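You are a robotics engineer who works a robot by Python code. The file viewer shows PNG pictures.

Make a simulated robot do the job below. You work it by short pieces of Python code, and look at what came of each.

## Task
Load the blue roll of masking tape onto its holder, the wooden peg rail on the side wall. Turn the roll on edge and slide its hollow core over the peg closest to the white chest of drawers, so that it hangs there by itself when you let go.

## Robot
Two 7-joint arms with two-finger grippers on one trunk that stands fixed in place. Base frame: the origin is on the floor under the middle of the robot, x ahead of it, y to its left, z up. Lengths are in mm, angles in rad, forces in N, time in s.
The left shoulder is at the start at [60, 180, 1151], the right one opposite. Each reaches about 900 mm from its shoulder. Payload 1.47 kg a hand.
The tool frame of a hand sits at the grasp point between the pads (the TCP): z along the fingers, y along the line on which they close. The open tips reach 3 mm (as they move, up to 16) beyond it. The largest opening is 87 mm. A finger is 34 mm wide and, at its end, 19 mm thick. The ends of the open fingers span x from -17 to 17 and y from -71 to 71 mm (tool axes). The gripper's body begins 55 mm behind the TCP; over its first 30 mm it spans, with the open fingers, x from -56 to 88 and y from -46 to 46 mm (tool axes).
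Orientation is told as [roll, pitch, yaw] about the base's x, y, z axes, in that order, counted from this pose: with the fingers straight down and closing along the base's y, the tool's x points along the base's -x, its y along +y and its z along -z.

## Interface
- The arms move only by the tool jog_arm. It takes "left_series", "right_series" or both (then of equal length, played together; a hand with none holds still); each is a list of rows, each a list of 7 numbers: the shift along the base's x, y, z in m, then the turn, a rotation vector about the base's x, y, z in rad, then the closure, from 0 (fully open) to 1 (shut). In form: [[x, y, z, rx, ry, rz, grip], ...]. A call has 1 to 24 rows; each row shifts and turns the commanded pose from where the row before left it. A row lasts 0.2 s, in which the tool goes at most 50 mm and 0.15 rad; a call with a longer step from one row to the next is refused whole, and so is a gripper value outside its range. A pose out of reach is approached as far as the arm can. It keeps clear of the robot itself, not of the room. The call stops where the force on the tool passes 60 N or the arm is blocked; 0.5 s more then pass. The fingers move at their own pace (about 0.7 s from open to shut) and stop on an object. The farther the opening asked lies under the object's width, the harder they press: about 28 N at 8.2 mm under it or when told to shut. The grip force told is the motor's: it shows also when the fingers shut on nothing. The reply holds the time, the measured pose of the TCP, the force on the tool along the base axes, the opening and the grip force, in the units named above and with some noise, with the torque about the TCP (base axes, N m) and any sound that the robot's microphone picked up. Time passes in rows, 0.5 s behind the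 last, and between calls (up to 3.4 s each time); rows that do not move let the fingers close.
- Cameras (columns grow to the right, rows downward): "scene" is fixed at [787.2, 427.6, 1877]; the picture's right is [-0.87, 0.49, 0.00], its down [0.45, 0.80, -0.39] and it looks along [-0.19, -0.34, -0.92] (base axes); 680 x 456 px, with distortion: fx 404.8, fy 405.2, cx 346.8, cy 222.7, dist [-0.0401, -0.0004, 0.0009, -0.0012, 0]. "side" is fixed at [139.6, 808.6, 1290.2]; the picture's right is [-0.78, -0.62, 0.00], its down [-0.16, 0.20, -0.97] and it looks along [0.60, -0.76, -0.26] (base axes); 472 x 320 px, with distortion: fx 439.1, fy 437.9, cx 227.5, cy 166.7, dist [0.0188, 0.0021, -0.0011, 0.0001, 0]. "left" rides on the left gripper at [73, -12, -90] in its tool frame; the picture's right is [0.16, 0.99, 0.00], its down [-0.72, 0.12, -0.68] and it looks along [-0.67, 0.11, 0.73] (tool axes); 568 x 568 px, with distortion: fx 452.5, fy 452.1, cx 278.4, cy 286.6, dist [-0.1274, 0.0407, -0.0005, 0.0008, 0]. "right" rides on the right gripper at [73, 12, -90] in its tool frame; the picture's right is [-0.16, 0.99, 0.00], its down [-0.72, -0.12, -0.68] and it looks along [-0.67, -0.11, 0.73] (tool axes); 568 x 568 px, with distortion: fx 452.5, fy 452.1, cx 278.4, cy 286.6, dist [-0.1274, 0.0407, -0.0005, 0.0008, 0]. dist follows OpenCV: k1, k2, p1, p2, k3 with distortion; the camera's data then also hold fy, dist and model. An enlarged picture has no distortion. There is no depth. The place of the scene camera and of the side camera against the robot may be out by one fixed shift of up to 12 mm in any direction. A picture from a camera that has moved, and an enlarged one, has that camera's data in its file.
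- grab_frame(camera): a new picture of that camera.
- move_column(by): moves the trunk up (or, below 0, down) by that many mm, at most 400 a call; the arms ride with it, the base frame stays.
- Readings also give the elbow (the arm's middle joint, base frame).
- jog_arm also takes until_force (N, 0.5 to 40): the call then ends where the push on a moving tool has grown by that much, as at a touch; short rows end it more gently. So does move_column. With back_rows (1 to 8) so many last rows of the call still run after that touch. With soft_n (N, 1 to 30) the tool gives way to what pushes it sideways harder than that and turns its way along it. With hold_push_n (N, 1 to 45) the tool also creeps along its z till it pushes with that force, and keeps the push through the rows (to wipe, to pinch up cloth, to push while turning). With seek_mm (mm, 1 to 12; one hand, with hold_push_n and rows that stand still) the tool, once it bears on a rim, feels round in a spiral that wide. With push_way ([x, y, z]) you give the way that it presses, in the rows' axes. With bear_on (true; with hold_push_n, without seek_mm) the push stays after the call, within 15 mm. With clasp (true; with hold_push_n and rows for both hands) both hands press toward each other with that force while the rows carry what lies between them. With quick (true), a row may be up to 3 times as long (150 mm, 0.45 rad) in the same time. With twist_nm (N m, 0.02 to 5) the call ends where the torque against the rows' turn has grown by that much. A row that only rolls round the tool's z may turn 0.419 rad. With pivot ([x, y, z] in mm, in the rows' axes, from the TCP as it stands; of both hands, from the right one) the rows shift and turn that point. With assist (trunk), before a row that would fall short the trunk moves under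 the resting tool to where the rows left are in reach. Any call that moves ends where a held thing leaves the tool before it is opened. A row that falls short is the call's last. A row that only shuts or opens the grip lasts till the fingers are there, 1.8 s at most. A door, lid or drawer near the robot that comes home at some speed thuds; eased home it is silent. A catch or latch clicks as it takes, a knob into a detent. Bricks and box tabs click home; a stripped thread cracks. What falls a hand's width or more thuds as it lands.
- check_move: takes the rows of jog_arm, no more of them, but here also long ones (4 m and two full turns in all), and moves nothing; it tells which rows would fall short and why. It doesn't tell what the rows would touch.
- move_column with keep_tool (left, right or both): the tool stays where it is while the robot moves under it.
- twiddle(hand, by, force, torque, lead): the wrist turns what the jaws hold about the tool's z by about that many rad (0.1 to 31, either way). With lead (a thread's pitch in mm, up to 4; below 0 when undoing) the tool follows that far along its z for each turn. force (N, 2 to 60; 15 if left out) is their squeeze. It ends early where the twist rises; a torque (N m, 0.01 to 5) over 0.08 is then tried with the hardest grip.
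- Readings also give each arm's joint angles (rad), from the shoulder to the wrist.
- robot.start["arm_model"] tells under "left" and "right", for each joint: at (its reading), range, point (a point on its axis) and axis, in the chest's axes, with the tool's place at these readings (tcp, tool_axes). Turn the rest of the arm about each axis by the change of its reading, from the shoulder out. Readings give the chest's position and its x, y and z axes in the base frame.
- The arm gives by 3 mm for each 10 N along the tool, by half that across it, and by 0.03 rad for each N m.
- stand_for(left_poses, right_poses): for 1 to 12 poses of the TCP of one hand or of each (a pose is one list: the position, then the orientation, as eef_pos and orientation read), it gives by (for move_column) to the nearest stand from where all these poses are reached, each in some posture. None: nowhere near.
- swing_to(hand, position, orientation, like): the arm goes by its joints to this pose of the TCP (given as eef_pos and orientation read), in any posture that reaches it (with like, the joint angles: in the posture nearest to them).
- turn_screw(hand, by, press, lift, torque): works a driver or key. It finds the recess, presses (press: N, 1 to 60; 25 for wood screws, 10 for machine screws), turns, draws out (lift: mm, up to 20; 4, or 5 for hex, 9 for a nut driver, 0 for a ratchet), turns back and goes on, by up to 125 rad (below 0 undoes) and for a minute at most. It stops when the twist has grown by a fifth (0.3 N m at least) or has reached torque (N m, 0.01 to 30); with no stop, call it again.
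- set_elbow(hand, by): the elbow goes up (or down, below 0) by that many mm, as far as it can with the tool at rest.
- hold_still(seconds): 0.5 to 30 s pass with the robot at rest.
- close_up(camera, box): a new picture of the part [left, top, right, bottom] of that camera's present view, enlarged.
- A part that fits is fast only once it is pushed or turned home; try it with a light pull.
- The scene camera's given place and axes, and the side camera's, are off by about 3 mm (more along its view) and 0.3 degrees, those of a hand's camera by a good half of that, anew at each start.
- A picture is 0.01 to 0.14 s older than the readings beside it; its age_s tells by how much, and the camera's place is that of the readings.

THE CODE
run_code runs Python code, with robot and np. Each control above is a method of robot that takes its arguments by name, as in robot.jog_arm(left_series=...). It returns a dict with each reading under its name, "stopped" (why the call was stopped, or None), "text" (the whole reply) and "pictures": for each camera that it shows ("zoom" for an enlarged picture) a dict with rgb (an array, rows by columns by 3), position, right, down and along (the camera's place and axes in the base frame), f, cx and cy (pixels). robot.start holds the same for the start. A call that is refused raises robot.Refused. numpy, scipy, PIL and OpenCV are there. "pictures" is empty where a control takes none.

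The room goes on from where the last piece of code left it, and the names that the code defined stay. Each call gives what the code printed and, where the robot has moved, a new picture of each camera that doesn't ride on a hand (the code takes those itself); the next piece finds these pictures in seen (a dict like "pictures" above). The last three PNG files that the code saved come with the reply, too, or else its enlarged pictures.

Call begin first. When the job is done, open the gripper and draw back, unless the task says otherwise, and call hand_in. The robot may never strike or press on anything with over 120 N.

Request:
begin()

```text
The code runs in /workdir/runs/start0.
t: 0.0
left_eef_pos: [469.5, 279.2, 1240.4]
left_orientation: [0.001, 0.0, 0.0]
left_wrist_force: [0.1, 0.0, 0.6]
left_ft_torque: [-0.01, 0.01, 0.01]
left_gripper_width: 86.6
left_finger_force: 0.1
left_joint angles: [0.04, 0.11, 0.049, 1.745, -0.368, 1.309, 0.11]
left_elbow: [134.5, 304.3, 1484.9]
right_eef_pos: [455.1, -91.8, 1302.8]
right_orientation: [0.001, 0.001, 0.0]
right_wrist_force: [-0.2, 0.4, 0.4]
right_ft_torque: [0.04, 0.01, 0.01]
right_gripper_width: 86.8
right_finger_force: 0.0
right_joint angles: [-0.374, 0.202, 0.113, 1.641, -0.332, 1.475, 0.548]
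right_elbow: [160.4, -259.2, 1492.4]
trunk travel left (down, up): [-150.0, 80.0]
chest position: [28.9, -0.3, 1150.6]
chest axes: [[1.0, 0.0, 0.0], [0.0, 1.0, 0.0], [0.0, 0.0, 1.0]]
at 0 s; pictures: scene, side
```

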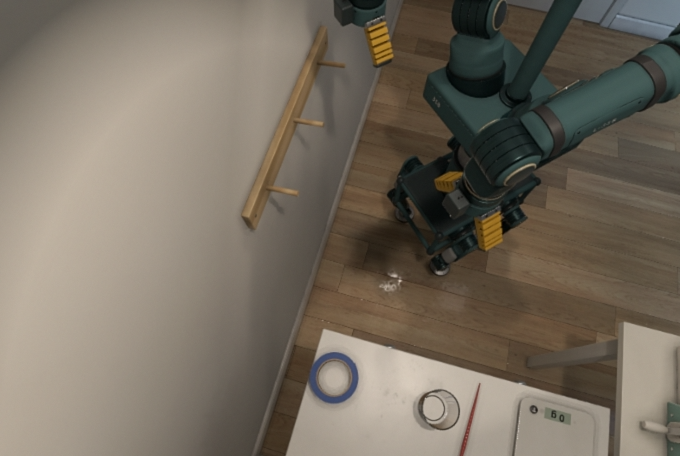

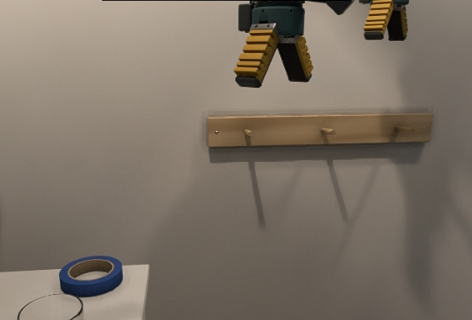

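```python
from PIL import Image
import cv2
print(robot.start.keys())
for k,v in robot.start['pictures'].items():
    print(k,{a:b for a,b in v.items() if a!='rgb'})
def save(p,name,scale=1):
    im=Image.fromarray(np.asarray(p['rgb']).astype(np.uint8))
    if scale!=1: im=im.resize((int(im.width*scale),int(im.height*scale)),Image.LANCZOS)
    im.save(name)
L=robot.grab_frame(camera='left'); R=robot.grab_frame(camera='right')
print(L['text'])
for k,v in R['pictures'].items():
    print(k,{a:b for a,b in v.items() if a!='rgb'})
save(L['pictures']['left'],'l.png'); save(R['pictures']['right'],'r.png')
save(robot.start['pictures']['scene'],'s.png',2)
print(robot.start['arm_model'])
```

```text
dict_keys(['stopped', 'text', 't', 'left_eef_pos', 'left_orientation', 'left_wrist_force', 'left_ft_torque', 'left_gripper_width', 'left_finger_force', 'left_joint angles', 'left_elbow', 'right_eef_pos', 'right_orientation', 'right_wrist_force', 'right_ft_torque', 'right_gripper_width', 'right_finger_force', 'right_joint angles', 'right_elbow', 'trunk travel left (down, up)', 'chest position', 'chest axes', 'pictures', 'arm_model'])
scene {'position': array([ 787.2,  427.6, 1877. ]), 'right': array([-0.872 ,  0.4894,  0.    ]), 'down': array([ 0.451 ,  0.8036, -0.3883]), 'along': array([-0.19  , -0.3386, -0.9216]), 'f': 404.8, 'cx': 346.8, 'cy': 222.7, 'fy': 405.2, 'dist': array([-0.0401, -0.0004,  0.0009, -0.0012,  0.    ]), 'model': 'radial', 'age_s': 0.117}
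right {'position': array([ 382.2,  -81.4, 1394. ]), 'right': array([ 1.582e-01,  9.874e-01, -9.000e-04]), 'down': array([ 0.7244, -0.1154,  0.6797]), 'along': array([ 0.6711, -0.1082, -0.7334]), 'f': 452.5, 'cx': 278.4, 'cy': 286.6, 'fy': 452.1, 'dist': array([-0.1274,  0.0407, -0.0005,  0.0008,  0.    ]), 'model': 'radial', 'age_s': 0.095}
left {'position': array([ 397.9,  268.8, 1330.4]), 'right': array([-1.596e-01,  9.872e-01,  2.000e-04]), 'down': array([0.7227, 0.1167, 0.6812]), 'along': array([ 0.6725,  0.1089, -0.7321]), 'f': 452.5, 'cx': 278.4, 'cy': 286.6, 'fy': 452.1, 'dist': array([-0.1274,  0.0407, -0.0005,  0.0008,  0.    ]), 'model': 'radial', 'age_s': 0.098}
side {'position': array([ 139.6,  808.6, 1290.2]), 'right': array([-0.7821, -0.6232,  0.    ]), 'down': array([-0.1624,  0.2038, -0.9654]), 'along': array([ 0.6016, -0.7551, -0.2606]), 'f': 439.1, 'cx': 227.5, 'cy': 166.7, 'fy': 437.9, 'dist': array([ 0.0188,  0.0021, -0.0011,  0.0001,  0.    ]), 'model': 'radial', 'age_s': 0.122}
taken
right {'position': array([ 382.2,  -81.4, 1394. ]), 'right': array([ 1.582e-01,  9.874e-01, -9.000e-04]), 'down': array([ 0.7244, -0.1154,  0.6797]), 'along': array([ 0.6711, -0.1082, -0.7334]), 'f': 452.5, 'cx': 278.4, 'cy': 286.6, 'fy': 452.1, 'dist': array([-0.1274,  0.0407, -0.0005,  0.0008,  0.    ]), 'model': 'radial', 'age_s': 0.095}
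{'left': {'at': [0.04032, 0.10978, 0.04939, 1.74463, -0.36861, 1.30847, 0.10943], 'range': [[-2.25147, 2.25147], [-1.46608, 2.05949], [-2.56563, 2.56563], [0.03491, 2.56563], [-2.86234, 2.86234], [-2.00713, 2.00713], [-3.00197, 3.00197]], 'point': [[30.0, 122.9, -155.6], [30.0, 179.7, 0.0], [42.0, 217.4, 101.8], [107.1, 303.5, 335.6], [220.8, 304.6, 341.5], [440.2, 280.6, 282.3], [440.2, 280.6, 212.3]], 'axis': [[0.0, 0.3429, 0.9394], [-0.0402, 0.9386, -0.3426], [-0.1094, -0.345, -0.9322], [0.0089, 0.9375, -0.348], [-0.9601, 0.1053, 0.2593], [0.1091, 0.994, 0.0001], [0.0, -0.0001, 1.0]], 'slides': [False, False, False, False, False, False, False], 'tcp': [440.2, 280.6, 89.9], 'tool_axes': [[-1.0, -0.0001, 0.0], [-0.0001, 1.0, 0.0001], [0.0, 0.0001, -1.0]]}, 'right': {'at': [-0.3735, 0.20298, 0.11345, 1.64096, -0.33196, 1.47428, 0.54838], 'range': [[-2.25147, 2.25147], [-1.46608, 2.05949], [-2.56563, 2.56563], [0.03491, 2.56563], [-2.86234, 2.86234], [-2.00713, 2.00713], [-3.00197, 3.00197]], 'point': [[30.0, -122.9, -155.6], [30.0, -179.7, 0.0], [50.5, -208.8, 103.2], [130.7, -258.0, 343.0], [231.4, -210.9, 367.9], [425.5, -92.4, 345.9], [425.5, -92.4, 275.9]], 'axis': [[0.0, 0.3429, -0.9394], [-0.3648, 0.8746, 0.3193], [0.1876, -0.2668, 0.9453], [-0.4658, 0.8231, 0.3248], [0.8495, 0.5187, -0.0963], [-0.5211, 0.8535, 0.0003], [-0.0001, 0.0003, -1.0]], 'slides': [False, False, False, False, False, False, False], 'tcp': [425.5, -92.3, 153.5], 'tool_axes': [[-1.0, 0.0002, 0.0001], [0.0002, 1.0, 0.0003], [-0.0001, 0.0003, -1.0]]}}
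at 0 s; pictures: l.png, r.png, s.png
```

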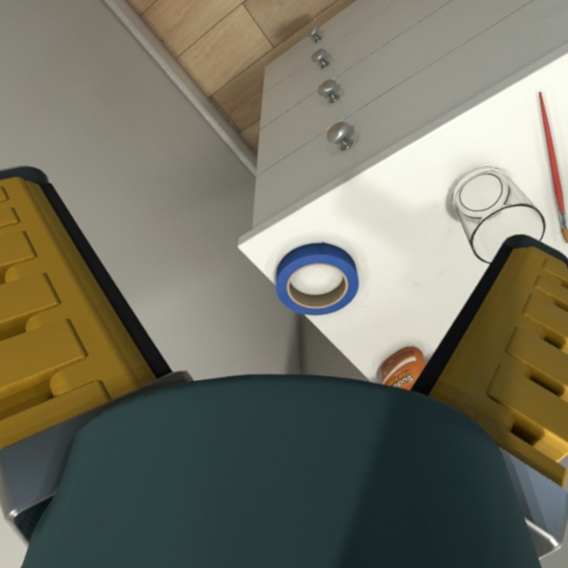

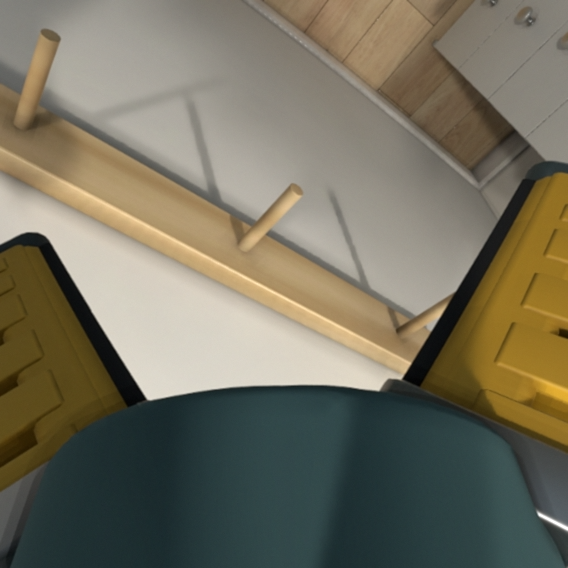

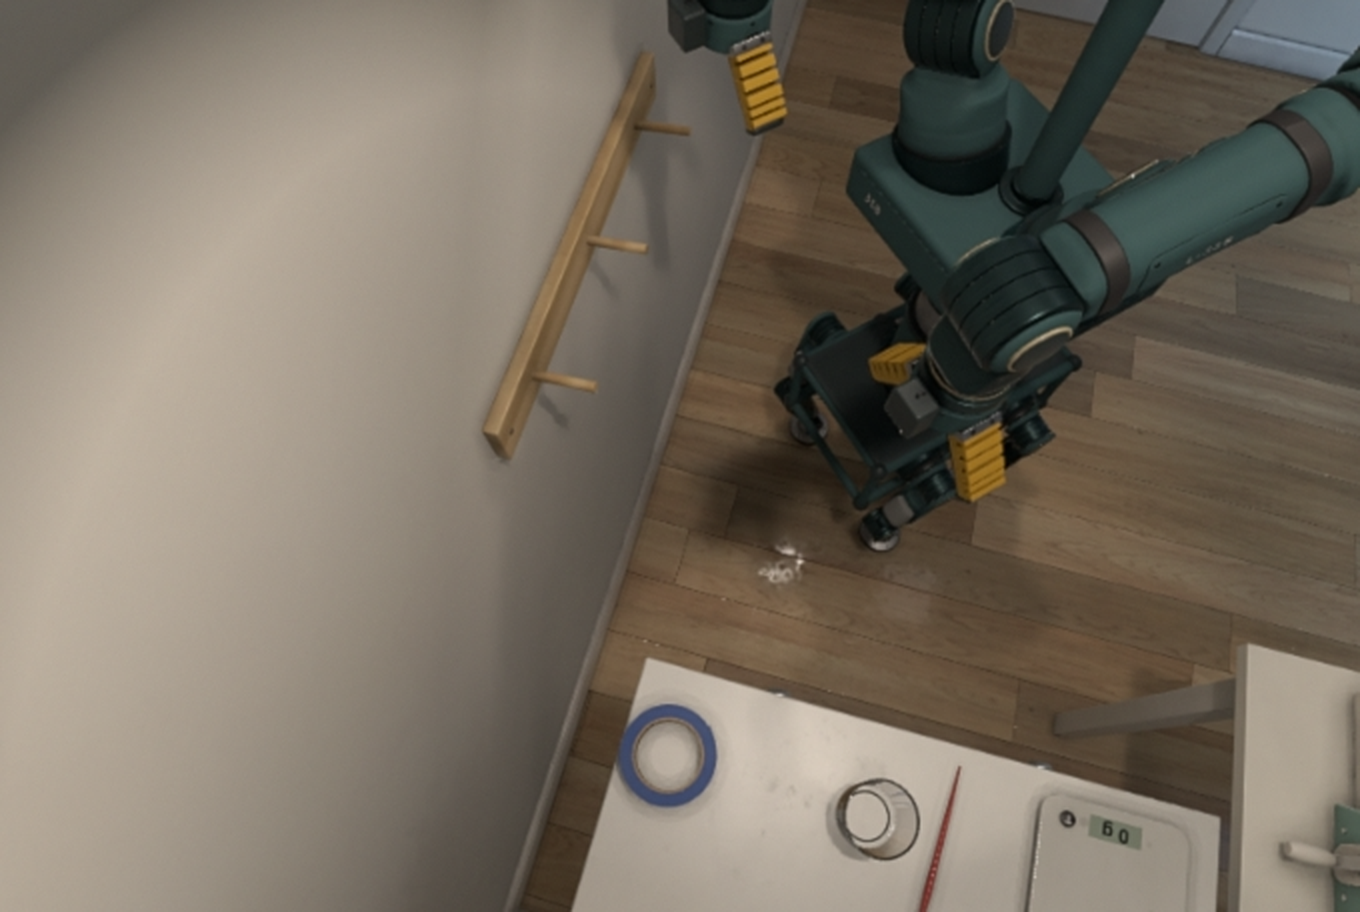

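```python
P0=dict(robot.start['pictures'])
P0['left']=L['pictures']['left'];P0['right']=R['pictures']['right']
def ray(p,u,v):
    fx=p['f'];fy=p.get('fy',fx) or fx
    K=np.array([[fx,0,p['cx']],[0,fy,p['cy']],[0,0,1.]])
    d=p.get('dist',None)
    d=np.zeros(5) if d is None else np.array(d,float)
    xy=cv2.undistortPointsIter(np.array([[[u,v]]],float),K,d,None,None,(3,100,1e-9))[0,0]
    r=xy[0]*np.array(p['right'])+xy[1]*np.array(p['down'])+np.array(p['along'])
    return np.array(p['position'],float),r/np.linalg.norm(r)
def proj(p,X):
    X=np.atleast_2d(X)-np.array(p['position'])
    c=np.stack([X@p['right'],X@p['down'],X@p['along']],1)
    fx=p['f'];fy=p.get('fy',fx) or fx
    K=np.array([[fx,0,p['cx']],[0,fy,p['cy']],[0,0,1.]])
    d=p.get('dist',None)
    d=np.zeros(5) if d is None else np.array(d,float)
    return cv2.projectPoints(c,np.zeros(3),np.zeros(3),K,d)[0][:,0]
def tri(*obs):
    A=np.zeros((3,3));b=np.zeros(3);rs=[]
    for p,u,v in obs:
        o,r=ray(p,u,v);M=np.eye(3)-np.outer(r,r);A+=M;b+=M@o;rs.append((o,M))
    X=np.linalg.solve(A,b)
    return X,[round(float(np.linalg.norm(M@(X-o))),1) for o,M in rs]
def onz(p,u,v,z):
    o,r=ray(p,u,v);return o+r*(z-o[2])/r[2]
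np.set_printoptions(precision=1,suppress=True)
Z={}
def zoom(cam,box,name):
    r=robot.close_up(camera=cam,box=box); p=r['pictures']['zoom']; Z[name]=p; save(p,name+'.png'); print(name,p['rgb'].shape,{a:b for a,b in p.items() if a!='rgb'}); return p
zoom('scene',[290,320,390,420],'z_scene_tape')
zoom('side',[50,230,160,320],'z_side_tape')
zoom('left',[230,210,380,340],'z_left_tape')
```

```text
z_scene_tape (455, 680, 3) {'position': array([ 787.2,  427.6, 1877. ]), 'right': array([-0.9,  0.5,  0. ]), 'down': array([ 0.5,  0.8, -0.4]), 'along': array([-0.2, -0.3, -0.9]), 'f': 1816.8, 'cx': 370.1, 'cy': -437.2, 'age_s': 0.117}
z_side_tape (319, 472, 3) {'position': array([ 139.6,  808.6, 1290.2]), 'right': array([-0.8, -0.6,  0. ]), 'down': array([-0.2,  0.2, -1. ]), 'along': array([ 0.6, -0.8, -0.3]), 'f': 1554.5, 'cx': 668.4, 'cy': -224.5, 'age_s': 0.122}
z_left_tape (568, 568, 3) {'position': array([ 397.9,  268.8, 1330.4]), 'right': array([-0.2,  1. ,  0. ]), 'down': array([0.7, 0.1, 0.7]), 'along': array([ 0.7,  0.1, -0.7]), 'f': 1699.9, 'cx': 182.7, 'cy': 327.9, 'age_s': 0.098}
at 0 s; pictures: z_scene_tape.png, z_side_tape.png, z_left_tape.png
```

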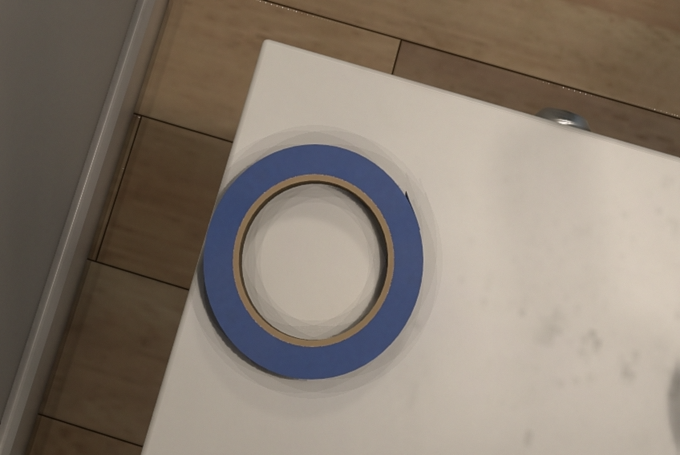

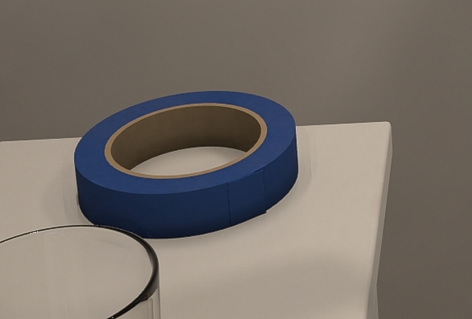

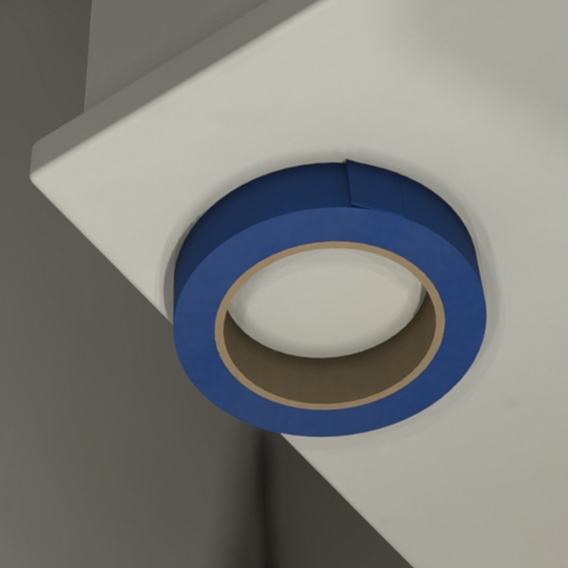

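```python
np.set_printoptions(precision=3,suppress=True)
a,b,c=Z['z_scene_tape'],Z['z_side_tape'],Z['z_left_tape']
print('corner',tri((a,265,41),(b,389,123),(c,32,177)))
print('tape top centre',tri((a,313,261),(b,186,141),(c,330,325)))
X,_=tri((a,313,261),(b,186,141),(c,330,325))
for q in [(203,261),(423,261),(313,144),(313,379),(241,261),(387,261),(233,261),(394,261)]:
    print(q,onz(a,*q,X[2]),np.linalg.norm(onz(a,*q,X[2])-X))
zoom('scene',[230,160,320,240],'z_scene_peg')
zoom('side',[200,100,350,165],'z_side_peg')
zoom('right',[350,260,500,400],'z_right_peg')
```

```text
corner (array([766.59 , 275.201, 864.622]), [1.2, 2.4, 2.3])
tape top centre (array([797.154, 386.769, 889.301]), [0.8, 3.2, 2.9])
(203, 261) [845.791 358.618 889.301] 56.196129011857984
(423, 261) [748.396 413.28  889.301] 55.49995204686103
(313, 144) [769.9   336.078 889.301] 57.55268902012921
(313, 379) [823.263 433.942 889.301] 53.91569584276691
(241, 261) [828.968 368.06  889.301] 36.90746149686658
(387, 261) [764.333 404.336 889.301] 37.226486998594616
(233, 261) [832.51  366.072 889.301] 40.9680318805443
(394, 261) [761.234 406.075 889.301] 40.779488680966985
z_scene_peg (455, 680, 3) {'position': array([ 787.2,  427.6, 1877. ]), 'right': array([-0.872,  0.489,  0.   ]), 'down': array([ 0.451,  0.804, -0.388]), 'along': array([-0.19 , -0.339, -0.922]), 'f': 2297.1, 'cx': 748.5, 'cy': 357.1, 'age_s': 0.117}
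z_side_peg (319, 472, 3) {'position': array([ 139.6,  808.6, 1290.2]), 'right': array([-0.782, -0.623,  0.   ]), 'down': array([-0.162,  0.204, -0.965]), 'along': array([ 0.602, -0.755, -0.261]), 'f': 1383.2, 'cx': 86.6, 'cy': 267.2, 'age_s': 0.122}
z_right_peg (568, 568, 3) {'position': array([ 382.2,  -81.4, 1394. ]), 'right': array([ 0.158,  0.987, -0.001]), 'down': array([ 0.724, -0.115,  0.68 ]), 'along': array([ 0.671, -0.108, -0.733]), 'f': 1626.1, 'cx': -258.3, 'cy': 121.2, 'age_s': 0.095}
at 0 s; pictures: z_scene_peg.png, z_side_peg.png, z_right_peg.png
```

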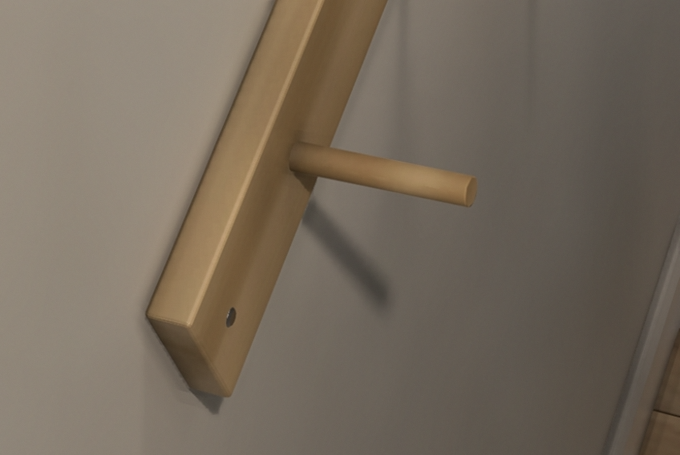

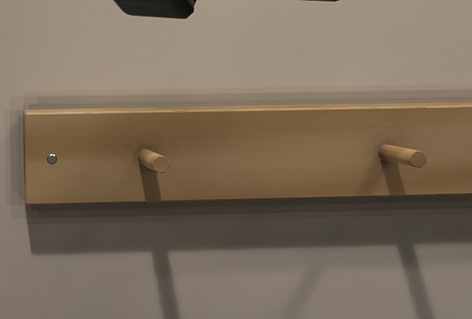

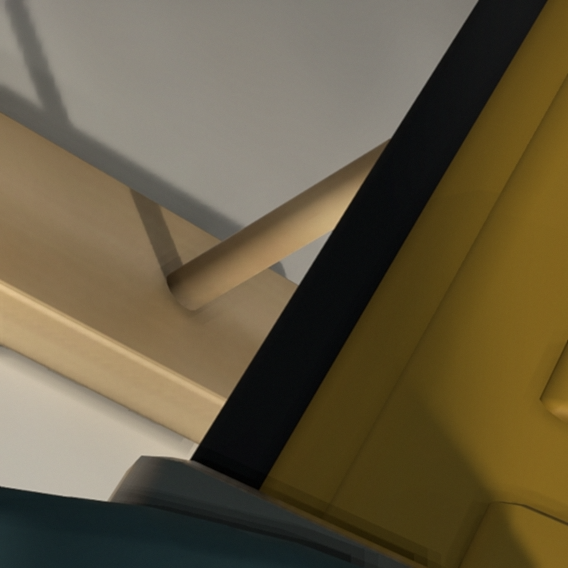

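```python
a,b,c=Z['z_scene_peg'],Z['z_side_peg'],Z['z_right_peg']
print('tip1',tri((a,471,191),(b,162,165)))
print('base1',tri((a,296,157),(b,146,157),(c,182,292)))
print('screw',tri((a,231,317),(b,52,159)))
print('rail top front corner',tri((a,190,326),(b,25,113)))
print('rail bottom front corner',tri((a,231,396),(b,27,204)))
S,D,Rr,Ll=P0['scene'],P0['side'],P0['right'],P0['left']
print('tip2',tri((S,323,124),(b,419,159),(Rr,296,190)))
print('base2',tri((S,295,120),(b,385,152),(Rr,244,246)))
print('tip3',tri((S,344.5,65.5),(Rr,50,36)))
print('base3',tri((S,319,62.5),(Rr,22,123)))
print('glass base',tri((S,433,407),(Ll,481,192)))
print('glass top',tri((S,440,410),(Ll,508,232)))
for q in [(323,329),(610,408),(286,455)]: print(q,onz(S,*q,865))
print('glue',onz(Ll,400,365,865),onz(Ll,385,375,865))
print('wall/floor',[onz(S,*q,0) for q in [(262,452),(315,280),(400,10)]])
```

```text
tip1 (array([ 686.998,   36.383, 1108.873]), [0.8, 0.8])
base1 (array([ 737.047,  -14.868, 1099.207]), [0.2, 2.3, 2.2])
screw (array([ 786.665,   35.97 , 1101.395]), [1.0, 1.0])
rail top front corner (array([ 800.74 ,   49.522, 1135.846]), [1.0, 1.0])
rail bottom front corner (array([ 800.187,   49.003, 1067.777]), [1.1, 1.1])
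tip2 (array([ 555.586,  -95.963, 1107.543]), [1.0, 2.8, 3.0])
base2 (array([ 605.611, -144.679, 1099.619]), [0.6, 3.3, 2.9])
tip3 (array([ 423.086, -230.308, 1102.084]), [1.5, 1.5])
base3 (array([ 471.919, -278.192, 1095.755]), [0.3, 0.3])
glass base (array([630.741, 552.055, 868.66 ]), [0.1, 0.1])
glass top (array([632.597, 555.436, 946.639]), [0.9, 0.9])
(323, 329) [767.298 273.232 865.   ]
(610, 408) [272.007 763.638 865.   ]
(286, 455) [967.328 474.959 865.   ]
glue [972.496 571.288 865.   ] [1003.744  554.956  865.   ]
wall/floor [array([1202.771,  457.778,    0.   ]), array([676.335, -78.616,   0.   ]), array([ -647.809, -1412.93 ,     0.   ])]
at 0 s; pictures: none, as the robot has not moved
```

```python
from scipy.spatial.transform import Rotation as Rot
R0=np.diag([-1.,1,-1])
def ori2R(o): return Rot.from_euler('xyz',o).as_matrix()@R0
def R2ori(Rm): return Rot.from_matrix(Rm@R0.T).as_euler('xyz')
C=np.array([797,387,877.])
for phi in [90,60,45,30,0,-30,-45,-90]:
  for th in [0,10,15,20,25]:
    # grasp point: phi from near side toward +y side
    az=np.radians(15.7+180-phi)
    rad=np.array([np.cos(az),np.sin(az),0])
    p=C+rad*44+[0,0,8]
    y=rad if phi>=0 else -rad
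    yaw=np.arctan2(-y[0],y[1])
    r=robot.stand_for(left_poses=[list(p)+[0,-np.radians(th),yaw]])
    print(phi,th,round(yaw,2),p.round(),r['text'][:120].replace('\n',' | '))
```

```text
90 0 0.27 [785. 429. 885.] by: None
90 10 0.27 [785. 429. 885.] by: None
90 15 0.27 [785. 429. 885.] by: None
90 20 0.27 [785. 429. 885.] by: None
90 25 0.27 [785. 429. 885.] by: None
60 0 0.8 [766. 418. 885.] by: None
60 10 0.8 [766. 418. 885.] by: None
60 15 0.8 [766. 418. 885.] by: None
60 20 0.8 [766. 418. 885.] by: None
60 25 0.8 [766. 418. 885.] by: None
45 0 1.06 [759. 409. 885.] by: None
45 10 1.06 [759. 409. 885.] by: None
45 15 1.06 [759. 409. 885.] by: None
45 20 1.06 [759. 409. 885.] by: None
45 25 1.06 [759. 409. 885.] by: None
30 0 1.32 [754. 398. 885.] by: None
30 10 1.32 [754. 398. 885.] by: None
30 15 1.32 [754. 398. 885.] by: None
30 20 1.32 [754. 398. 885.] by: None
30 25 1.32 [754. 398. 885.] by: None
0 0 1.84 [755. 375. 885.] by: None
0 10 1.84 [755. 375. 885.] by: None
0 15 1.84 [755. 375. 885.] by: None
0 20 1.84 [755. 375. 885.] by: None
0 25 1.84 [755. 375. 885.] by: None
-30 0 -0.77 [766. 356. 885.] by: None
-30 10 -0.77 [766. 356. 885.] by: None
-30 15 -0.77 [766. 356. 885.] by: None
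-30 20 -0.77 [766. 356. 885.] by: None
-30 25 -0.77 [766. 356. 885.] by: None
-45 0 -0.51 [775. 349. 885.] by: None
-45 10 -0.51 [775. 349. 885.] by: None
-45 15 -0.51 [775. 349. 885.] by: None
-45 20 -0.51 [775. 349. 885.] by: None
-45 25 -0.51 [775. 349. 885.] by: None
-90 0 0.27 [809. 345. 885.] by: None
-90 10 0.27 [809. 345. 885.] by: None
-90 15 0.27 [809. 345. 885.] by: None
-90 20 0.27 [809. 345. 885.] by: None
-90 25 0.27 [809. 345. 885.] by: None
at 0 s; pictures: scene, side
```

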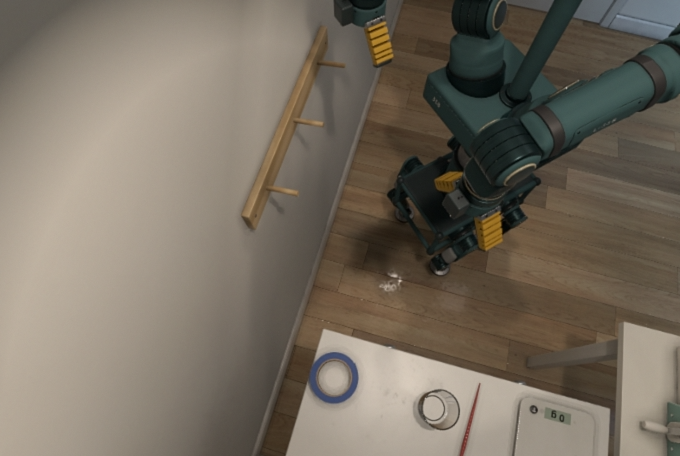

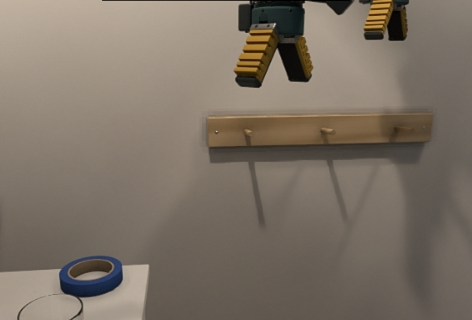

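```python
AM=robot.start['arm_model']
def fk(q,hand='left',chest=np.array([28.9,-0.3,1150.6]),allp=False):
    m=AM[hand];T=np.eye(4);pts=[]
    for i in range(7):
        ax=np.array(m['axis'][i]);ax=ax/np.linalg.norm(ax);pt=np.array(m['point'][i])
        pts.append(T[:3,:3]@pt+T[:3,3]+chest)
        Rm=Rot.from_rotvec(ax*(q[i]-m['at'][i])).as_matrix()
        Ti=np.eye(4);Ti[:3,:3]=Rm;Ti[:3,3]=pt-Rm@pt
        T=T@Ti
    p=T[:3,:3]@np.array(m['tcp'])+T[:3,3]+chest
    Rm=T[:3,:3]@np.array(m['tool_axes']).T
    return (p,Rm,np.array(pts)) if allp else (p,Rm)
q0=np.array(AM['left']['at'])
for e in [0.035,0.1,0.2,0.3,0.4,0.5,0.7,1.0]:
    q=q0.copy();q[3]=e
    p,Rm,pts=fk(q,allp=True);print(e,np.linalg.norm(pts[5]-pts[1]))
for phi in [90,-90,60,-60]:
  for th in [25,30,35,40,45,50,60]:
    az=np.radians(15.7+180-phi)
    rad=np.array([np.cos(az),np.sin(az),0])
    p=C+rad*44+[0,0,8]
    y=rad if phi>=0 else -rad
    yaw=np.arctan2(-y[0],y[1])
    o=[0,-np.radians(th),yaw]
    w=p-192.4*ori2R(o)[:,2]
    r=robot.stand_for(left_poses=[list(p)+o])
    print(phi,th,round(yaw,2),p.round(),'wrist',w.round(),round(np.hypot(w[0]-59,w[1]-180)),r['text'][:120].replace('\n',' | '))
```

```text
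0.035 701.2235276165287
0.1 702.8945818786175
0.2 704.0177411654034
0.3 703.3839698517564
0.4 700.9948594806914
0.5 696.8564098915183
0.7 683.3774383018067
1.0 650.4399946889504
90 25 0.27 [785. 429. 885.] wrist [ 707.  407. 1059.] 687 by: None
90 30 0.27 [785. 429. 885.] wrist [ 692.  403. 1052.] 672 by: None
90 35 0.27 [785. 429. 885.] wrist [ 679.  399. 1043.] 658 by: -100.0
90 40 0.27 [785. 429. 885.] wrist [ 666.  396. 1032.] 644 by: -100.0
90 45 0.27 [785. 429. 885.] wrist [ 654.  393. 1021.] 632 by: -100.0
90 50 0.27 [785. 429. 885.] wrist [ 643.  389. 1009.] 621 by: -100.0
90 60 0.27 [785. 429. 885.] wrist [625. 384. 981.] 601 by: -100.0
-90 25 0.27 [809. 345. 885.] wrist [ 731.  323. 1059.] 687 by: None
-90 30 0.27 [809. 345. 885.] wrist [ 716.  319. 1052.] 672 by: None
-90 35 0.27 [809. 345. 885.] wrist [ 703.  315. 1043.] 658 by: -100.0
-90 40 0.27 [809. 345. 885.] wrist [ 690.  311. 1032.] 644 by: -100.0
-90 45 0.27 [809. 345. 885.] wrist [ 678.  308. 1021.] 632 by: -100.0
-90 50 0.27 [809. 345. 885.] wrist [ 667.  305. 1009.] 621 by: -100.0
-90 60 0.27 [809. 345. 885.] wrist [648. 300. 981.] 602 by: -100.0
60 25 0.8 [766. 418. 885.] wrist [ 709.  360. 1059.] 674 by: None
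60 30 0.8 [766. 418. 885.] wrist [ 698.  349. 1052.] 661 by: -100.0
60 35 0.8 [766. 418. 885.] wrist [ 688.  339. 1043.] 649 by: -100.0
60 40 0.8 [766. 418. 885.] wrist [ 679.  329. 1032.] 638 by: -100.0
60 45 0.8 [766. 418. 885.] wrist [ 670.  320. 1021.] 627 by: -100.0
60 50 0.8 [766. 418. 885.] wrist [ 663.  312. 1009.] 618 by: -100.0
60 60 0.8 [766. 418. 885.] wrist [649. 298. 981.] 602 by: -100.0
-60 25 -0.25 [786. 344. 885.] wrist [ 707.  364. 1059.] 674 by: None
-60 30 -0.25 [786. 344. 885.] wrist [ 693.  368. 1052.] 661 by: -100.0
-60 35 -0.25 [786. 344. 885.] wrist [ 679.  372. 1043.] 649 by: -100.0
-60 40 -0.25 [786. 344. 885.] wrist [ 666.  375. 1032.] 638 by: -100.0
-60 45 -0.25 [786. 344. 885.] wrist [ 654.  378. 1021.] 627 by: -100.0
-60 50 -0.25 [786. 344. 885.] wrist [ 643.  381. 1009.] 618 by: -100.0
-60 60 -0.25 [786. 344. 885.] wrist [625. 386. 981.] 602 by: -100.0
at 0 s; pictures: scene, side
```

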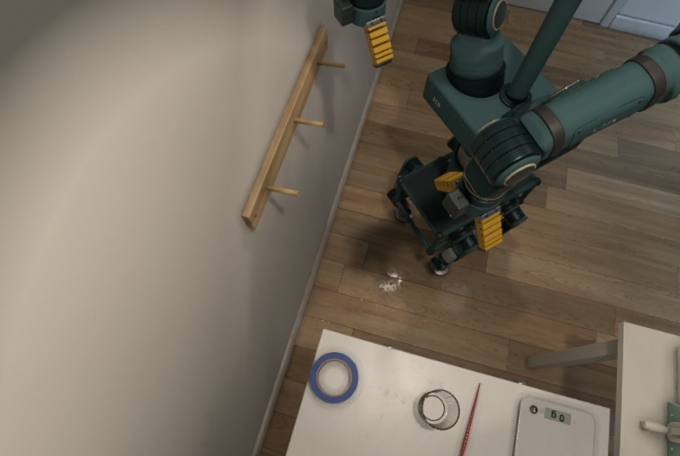

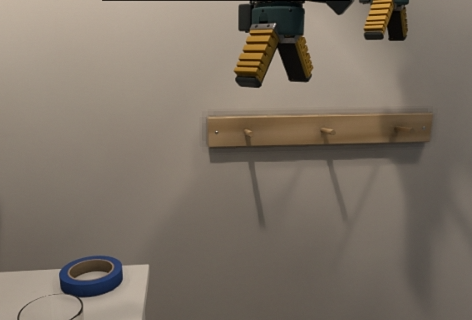

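```python
ST={'r':robot.start}
G={'left':0.0,'right':0.0}
def upd(r):
    if 'left_eef_pos' in r: ST['r']=r
    return r
def pose(h='left'):
    r=ST['r'];return np.array(r[h+'_eef_pos'],float),ori2R(r[h+'_orientation'])
def show(r=None,h='left'):
    r=r or ST['r']
    print('stopped:',r['stopped'],'| pos',r[h+'_eef_pos'],'ori',r[h+'_orientation'],'F',r[h+'_wrist_force'],'T',r[h+'_ft_torque'],'w',r[h+'_gripper_width'],'gf',r[h+'_finger_force'],'\n  q',r[h+'_joint angles'],'elbow',r[h+'_elbow'],'chest',r['chest position'])
def rows_to(p,Rm=None,h='left',g=None,step=30,rstep=0.1,frm=None):
    p0,Ra=frm if frm is not None else pose(h)
    dp=np.array(p,float)-p0
    rv=np.zeros(3) if Rm is None else Rot.from_matrix(Rm@Ra.T).as_rotvec()
    n=int(max(1,np.ceil(np.linalg.norm(dp)/step),np.ceil(np.linalg.norm(rv)/rstep)))
    g=G[h] if g is None else g
    return [[*map(float,dp/n/1000),*map(float,rv/n),float(g)] for _ in range(n)]
def jog(rows,h='left',**kw):
    r=None
    for i in range(0,len(rows),24):
        r=upd(robot.jog_arm(**{h+'_series':rows[i:i+24]},**kw));G[h]=rows[min(i+23,len(rows)-1)][6]
        if r['stopped']: break
    return r
def go(p,Rm=None,h='left',step=30,rstep=0.1,**kw):
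    r=jog(rows_to(p,Rm,h,step=step,rstep=rstep),h,**kw);show(r,h);return r
def grip(g,h='left',n=2):
    r=jog([[0,0,0,0,0,0,g]]*n,h);show(r,h);return r
def grab(cam,name=None,scale=1):
    p=robot.grab_frame(camera=cam)['pictures'][cam]
    if name: Z[name]=p;save(p,name+'.png',scale)
    return p
def zoom(cam,box,name,sv=True):
    p=robot.close_up(camera=cam,box=[int(v) for v in box])['pictures']['zoom']; Z[name]=p
    if sv: save(p,name+'.png')
    return p
def zoomat(cam,X,half,name,sv=True):
    p=grab(cam);u,v=proj(p,X)[0];H,W=p['rgb'].shape[:2]
    hx=half*W/H
    u=min(max(u,hx),W-hx);v=min(max(v,half),H-half)
    return zoom(cam,[u-hx,v-half,u+hx,v+half],name,sv)
r=upd(robot.move_column(by=-100));print(r['text'])
p,_=pose()
go(p,ori2R([0,0,-0.9]))
ims=[];info=[]
for g in [0,0.5,0.75,1.0]:
    grip(g,n=4)
    p,Rm=pose()
    z=zoomat('side',p+[0,0,35],55,'f%d'%int(g*100),False)
    im=np.ascontiguousarray(z['rgb']).astype(np.uint8)
    for zz in [-60,-40,-20,0,20]:
        a=proj(z,[p+Rm@[0,-60,zz],p+Rm@[0,60,zz]]).astype(int);cv2.line(im,tuple(map(int,a[0])),tuple(map(int,a[1])),(255,0,0) if zz==0 else (0,255,255),1)
    for yy in [-60,-40,-20,0,20,40,60]:
        a=proj(z,[p+Rm@[0,yy,-60],p+Rm@[0,yy,20]]).astype(int);cv2.line(im,tuple(map(int,a[0])),tuple(map(int,a[1])),(255,0,0) if yy==0 else (0,255,255),1)
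    ims.append(im)
Image.fromarray(np.vstack([np.hstack(ims[:2]),np.hstack(ims[2:])])).resize((1416,957)).save('fing.png')
```

```text
t: 1.8
left_eef_pos: [470.8, 281.0, 1142.3]
left_orientation: [0.001, -0.002, 0.0]
left_wrist_force: [0.1, -0.5, 0.1]
left_ft_torque: [-0.03, 0.01, 0.02]
left_gripper_width: 86.6
left_finger_force: 0.1
left_joint angles: [0.045, 0.11, 0.054, 1.744, -0.368, 1.309, 0.11]
left_elbow: [138.6, 305.9, 1387.4]
right_eef_pos: [455.7, -91.8, 1204.4]
right_orientation: [0.003, -0.001, 0.0]
right_wrist_force: [-0.6, -0.1, -0.2]
right_ft_torque: [-0.02, 0.0, -0.04]
right_gripper_width: 86.8
right_finger_force: 0.0
right_joint angles: [-0.37, 0.202, 0.119, 1.639, -0.332, 1.477, 0.548]
right_elbow: [161.9, -255.9, 1395.3]
trunk travel left (down, up): [-50.0, 180.0]
chest position: [29.5, -0.0, 1049.9]
chest axes: [[1.0, 0.0, 0.0002], [0.0, 1.0, 0.0], [-0.0002, 0.0, 1.0]]
stopped: None | pos [471.0, 281.0, 1141.9] ori [0.002, 0.0, -0.899] F [-0.7, 0.3, -0.4] T [-0.01, -0.01, 0.02] w 86.6 gf 0.0 
  q [0.087, 0.11, 0.101, 1.744, -0.374, 1.311, -0.785] elbow [138.0, 305.2, 1384.1] chest [29.7, -0.0, 1049.8]
stopped: None | pos [470.9, 281.0, 1141.9] ori [0.0, 0.0, -0.9] F [-0.4, -1.0, -0.3] T [0.01, -0.01, 0.02] w 86.6 gf 0.1 
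  q [0.087, 0.11, 0.101, 1.744, -0.374, 1.311, -0.787] elbow [138.0, 305.2, 1384.1] chest [29.7, -0.0, 1049.8]
stopped: None | pos [470.9, 281.0, 1141.9] ori [0.0, 0.0, -0.9] F [0.3, -0.1, -0.4] T [0.02, 0.01, -0.02] w 45.0 gf 5.0 
  q [0.087, 0.11, 0.101, 1.744, -0.374, 1.311, -0.787] elbow [138.0, 305.2, 1384.1] chest [29.7, -0.0, 1049.8]
stopped: None | pos [470.9, 281.0, 1141.9] ori [0.0, 0.0, -0.9] F [0.5, 1.0, 0.6] T [0.01, -0.01, -0.03] w 23.5 gf 4.4 
  q [0.087, 0.11, 0.101, 1.744, -0.374, 1.311, -0.787] elbow [138.0, 305.2, 1384.1] chest [29.7, -0.0, 1049.8]
stopped: None | pos [470.9, 281.0, 1141.9] ori [0.0, 0.0, -0.9] F [0.8, -0.7, 0.2] T [0.01, 0.0, 0.01] w 0.0 gf 18.7 
  q [0.087, 0.11, 0.101, 1.744, -0.374, 1.311, -0.787] elbow [138.0, 305.2, 1384.1] chest [29.7, -0.0, 1049.8]
at 9 s; pictures: scene, side, fing.png
```

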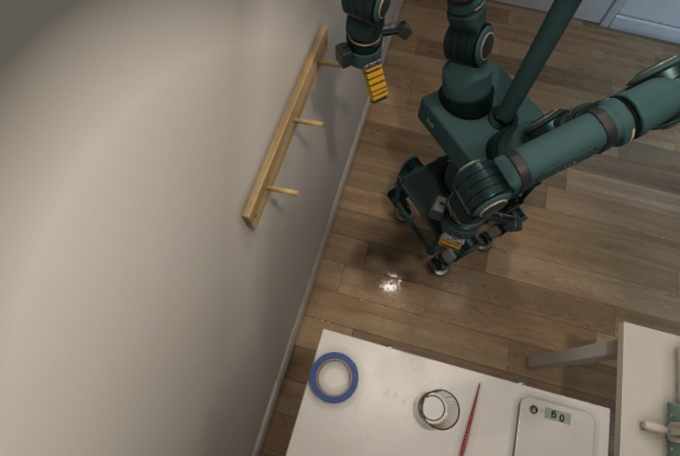

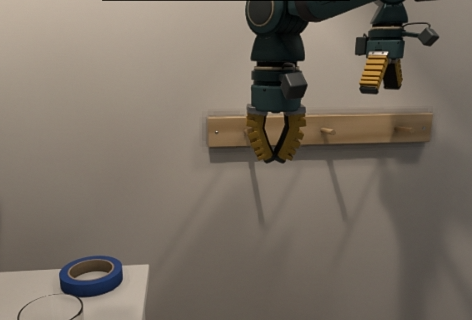

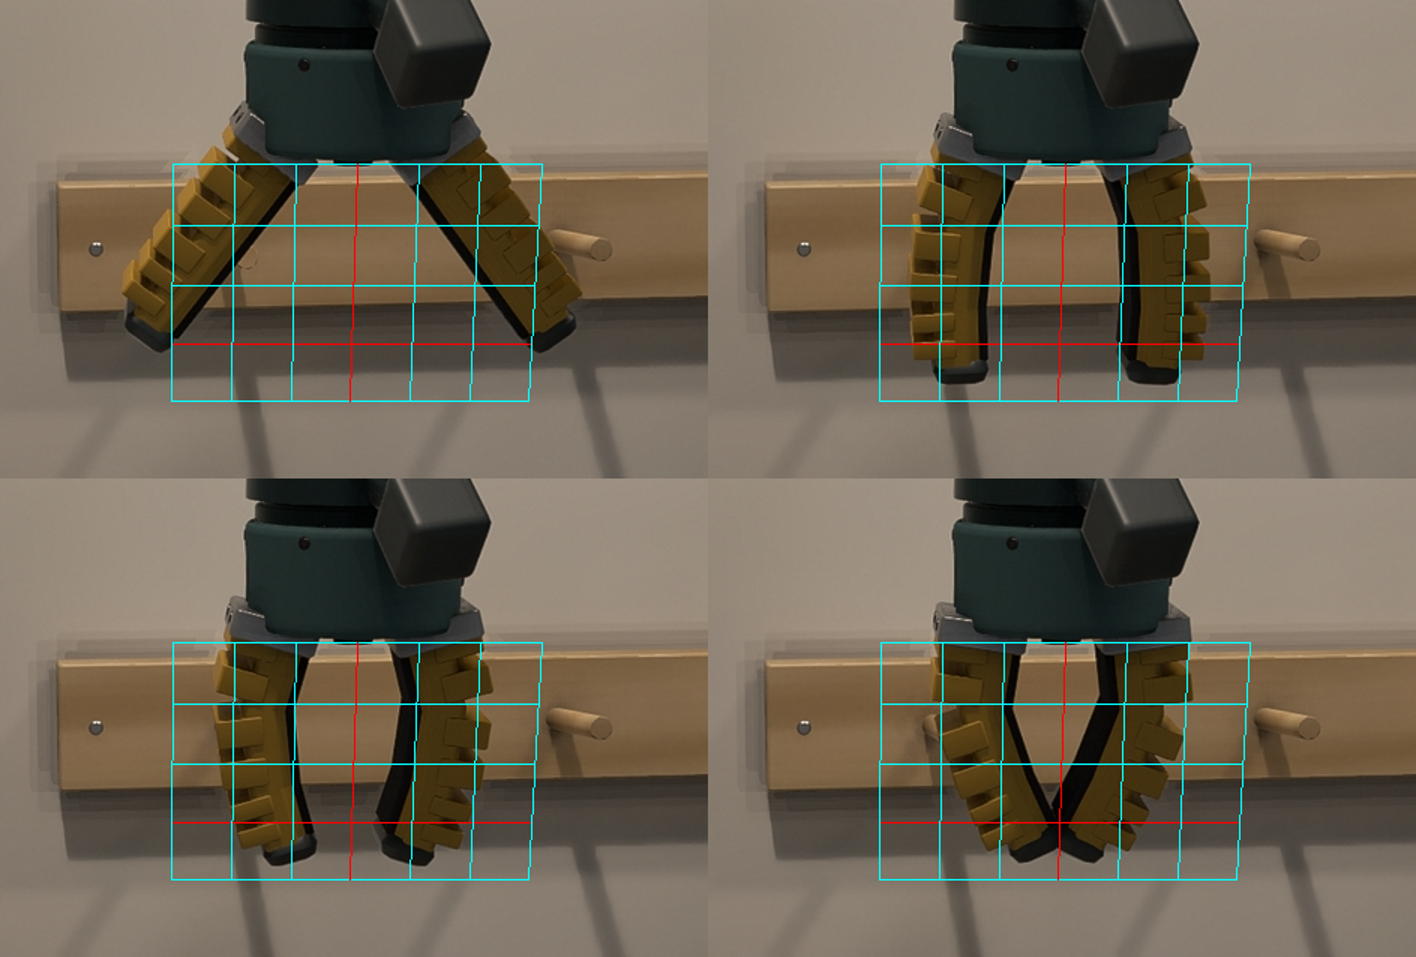

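```python
def chk(ps,h='left'):
    frm=pose(h);rows=[]
    for p,Rm in ps:
        rows+=rows_to(p,Rm,h,step=4000,rstep=10,frm=frm);frm=(np.array(p,float),Rm)
    return robot.check_move(**{h+'_series':rows})
u=np.array([738,207,0.]);u/=np.linalg.norm(u)
for th in [20,25,30,35]:
    Rm=ori2R([0,-np.radians(th),0.27])
    r=chk([(C+[0,0,100]-60*u,Rm),(C+[0,0,50],Rm),(C+[0,0,12],Rm)])
    print(th,r['text'])
sh=np.array([59,180,0.])
u2=np.array([0.93,0.367,0])
for d in [650,665,680,690,700]:
    Rm=ori2R([0,0,1.95])
    p=sh+u2*d+[0,0,880]
    r=chk([(p+[0,0,100]-100*u2,ori2R([0,0,0.5])),(p+[0,0,50],Rm),(p,Rm)])
    print(d,p,r['text'])
```

```text
20 every row is in reach
25 every row is in reach
30 every row is in reach
35 every row is in reach
650 [663.5  418.55 880.  ] every row is in reach
665 [677.45  424.055 880.   ] every row is in reach
680 [691.4  429.56 880.  ] every row is in reach
690 [700.7  433.23 880.  ] every row is in reach
700 [710.  436.9 880. ] every row is in reach
at 9 s; pictures: scene, side
```

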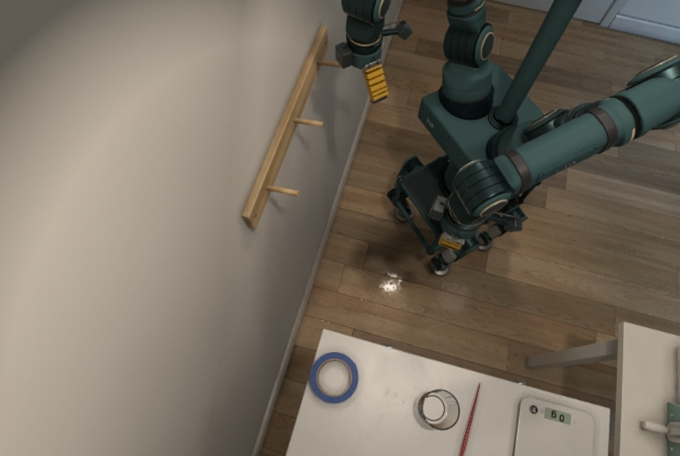

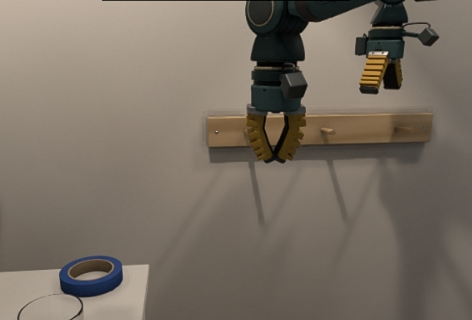

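```python
Rd=ori2R([0,-np.radians(25),0.27])
go([640,345,1060],Rd)
go(C+[0,0,85]-25*u,Rd)
grab('left','l1',1.5)
zoomat('side',C+[0,0,30],55,'s1')
```

```text
stopped: None | pos [638.7, 344.1, 1058.8] ori [-0.001, -0.439, 0.273] F [-0.2, 0.1, 0.7] T [-0.04, 0.02, -0.02] w 0.0 gf 18.8 
  q [0.03, 0.417, -0.15, 1.559, -0.466, 0.709, 0.33] elbow [239.7, 298.6, 1343.0] chest [29.6, -0.1, 1049.8]
stopped: None | pos [772.8, 379.2, 962.1] ori [-0.002, -0.431, 0.269] F [0.1, -0.4, 0.2] T [-0.01, -0.02, 0.01] w 0.0 gf 19.9 
  q [0.182, 0.935, -0.079, 0.873, -0.36, 0.84, 0.155] elbow [367.6, 300.6, 1205.7] chest [29.3, -0.1, 1049.9]
at 14 s; pictures: scene, side, l1.png, s1.png
```

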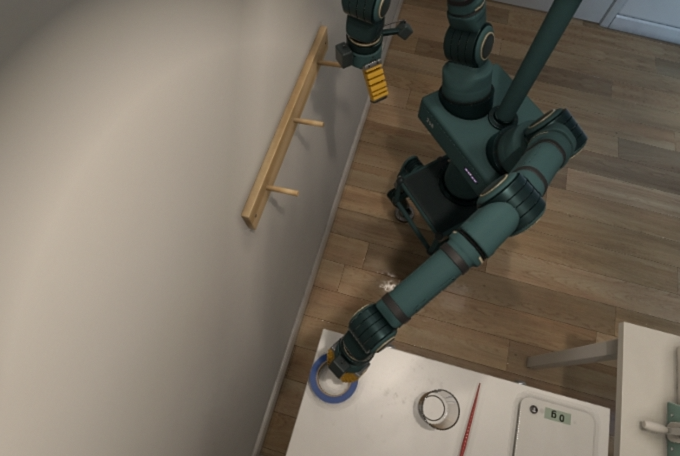

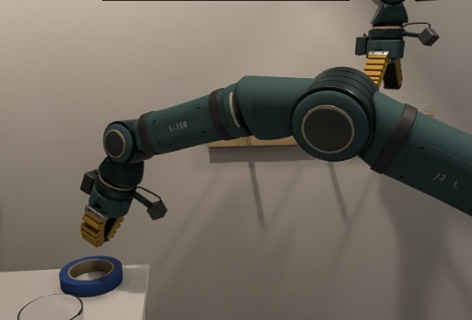

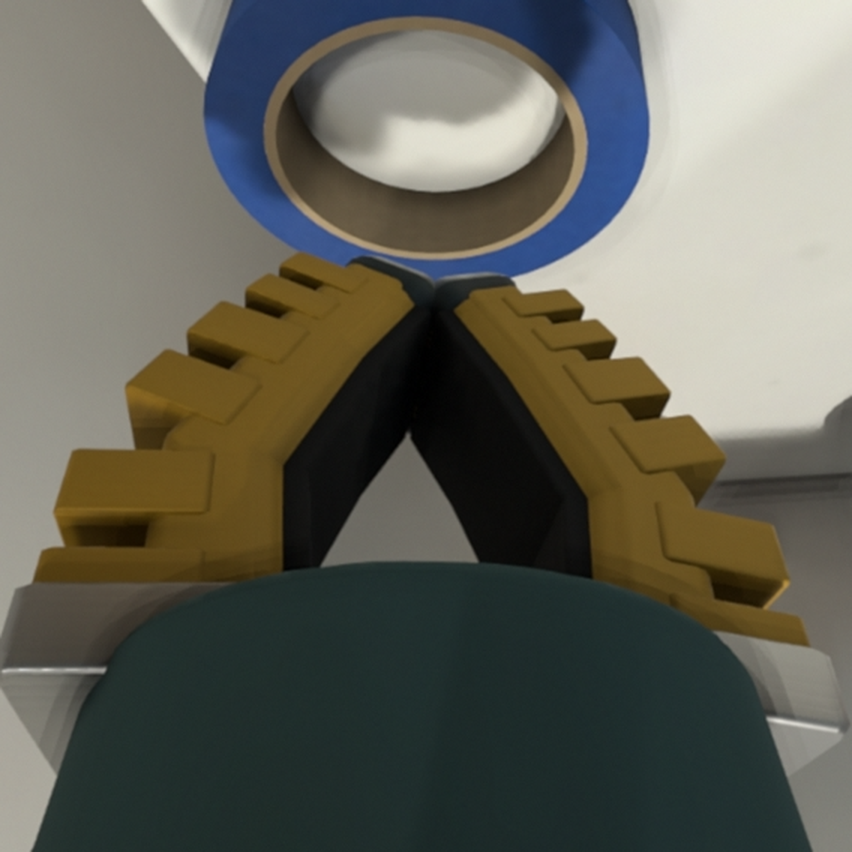

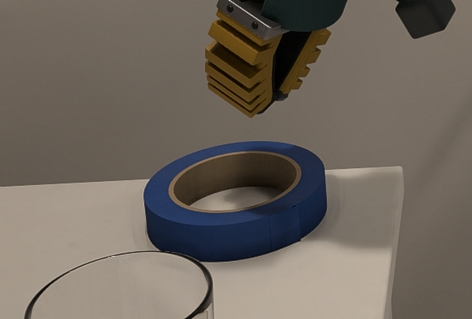

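```python
from scipy.optimize import least_squares
from scipy import ndimage as ndi
def bluemask(p):
    im=cv2.GaussianBlur(np.asarray(p['rgb']).astype(np.float32),(0,0),0.8)
    return (im[...,2]>im[...,0]*1.35+4)&(im[...,2]>im[...,1]*1.1)
def corepts(p):
    m=bluemask(p).astype(np.uint8)
    cs,hi=cv2.findContours(m,cv2.RETR_CCOMP,cv2.CHAIN_APPROX_NONE)
    holes=[c for c,h in zip(cs,hi[0]) if h[3]>=0]
    c=max(holes,key=cv2.contourArea)[:,0].astype(float)
    return c[::max(1,len(c)//80)]
def fitcore(ps,x0,r=None,z=None):
    rays=[[ray(p,*q) for q in corepts(p)] for p in ps]
    def res(x):
        zz=x[2] if z is None else z; rr=x[3] if r is None else r
        out=[]
        for rs in rays:
            o=np.array([a for a,b in rs]);d=np.array([b for a,b in rs])
            P=o+d*((zz-o[:,2])/d[:,2])[:,None]
            out+=list(np.hypot(P[:,0]-x[0],P[:,1]-x[1])-rr)
        return np.array(out)
    s=least_squares(res,x0,loss='soft_l1',f_scale=0.5)
    return s.x,np.std(s.fun)
x0=[797,387,889,41]
print(fitcore([Z['l1'],Z['z_left_tape']],x0))
print(fitcore([Z['l1'],Z['z_left_tape'],Z['z_scene_tape']],x0))
for k in ['l1','z_left_tape','z_scene_tape','z_side_tape','s1']:
    print(k,fitcore([Z[k]],x0,z=889),fitcore([Z[k]],x0,r=41))
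```

```text
(array([797.846, 386.348, 887.372,  41.254]), np.float64(0.5067744054358249))
(array([796.612, 385.675, 888.578,  41.334]), np.float64(0.7178487328175739))
l1 (array([796.857, 385.838, 889.   ,  40.727]), np.float64(0.1739046741552278)) (array([797.663, 386.14 , 888.155,  41.   ]), np.float64(0.1750654220630793))
z_left_tape (array([795.705, 385.79 , 889.   ,  41.263]), np.float64(0.16203698717951395)) (array([793.165, 385.043, 891.818,  41.   ]), np.float64(0.16100076287679005))
z_scene_tape (array([796.555, 384.909, 889.   ,  41.966]), np.float64(0.13793794197223047)) (array([796.34 , 385.892, 911.753,  41.   ]), np.float64(0.13476118888020194))
z_side_tape (array([805.132, 383.967, 888.925,  42.522]), np.float64(0.3964383991759412)) (array([781.239, 399.212, 903.404,  41.   ]), np.float64(0.3822024256507581))
s1 (array([805.119, 384.05 , 889.009,  42.857]), np.float64(0.47868394173460055)) (array([776.192, 402.504, 906.439,  41.   ]), np.float64(0.4578396013873692))
at 14 s; pictures: none, as the robot has not moved
```

```python
go([797.5,386,922],Rd,step=12)
zoomat('side',C+[0,0,20],50,'s1')
r=go([797.5,386,891],Rd,step=5,until_force=4)
grab('left','l2',1.5)
zoomat('side',C+[0,0,20],50,'s2')
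```

```text
stopped: None | pos [799.2, 387.8, 922.1] ori [0.005, -0.436, 0.268] F [0.1, 0.8, 0.1] T [-0.05, 0.01, 0.01] w 0.0 gf 19.5 
  q [0.215, 1.101, -0.066, 0.654, -0.346, 0.878, 0.117] elbow [391.9, 298.7, 1148.3] chest [29.7, -0.0, 1049.8]
stopped: None | pos [796.6, 384.9, 890.9] ori [-0.002, -0.444, 0.272] F [0.8, -0.9, 0.2] T [0.02, 0.02, -0.01] w 0.0 gf 18.1 
  q [0.225, 1.122, -0.072, 0.702, -0.347, 0.801, 0.133] elbow [394.2, 294.5, 1139.1] chest [29.7, -0.0, 1049.8]
at 17 s; pictures: scene, side, s1.png, l2.png, s2.png
```

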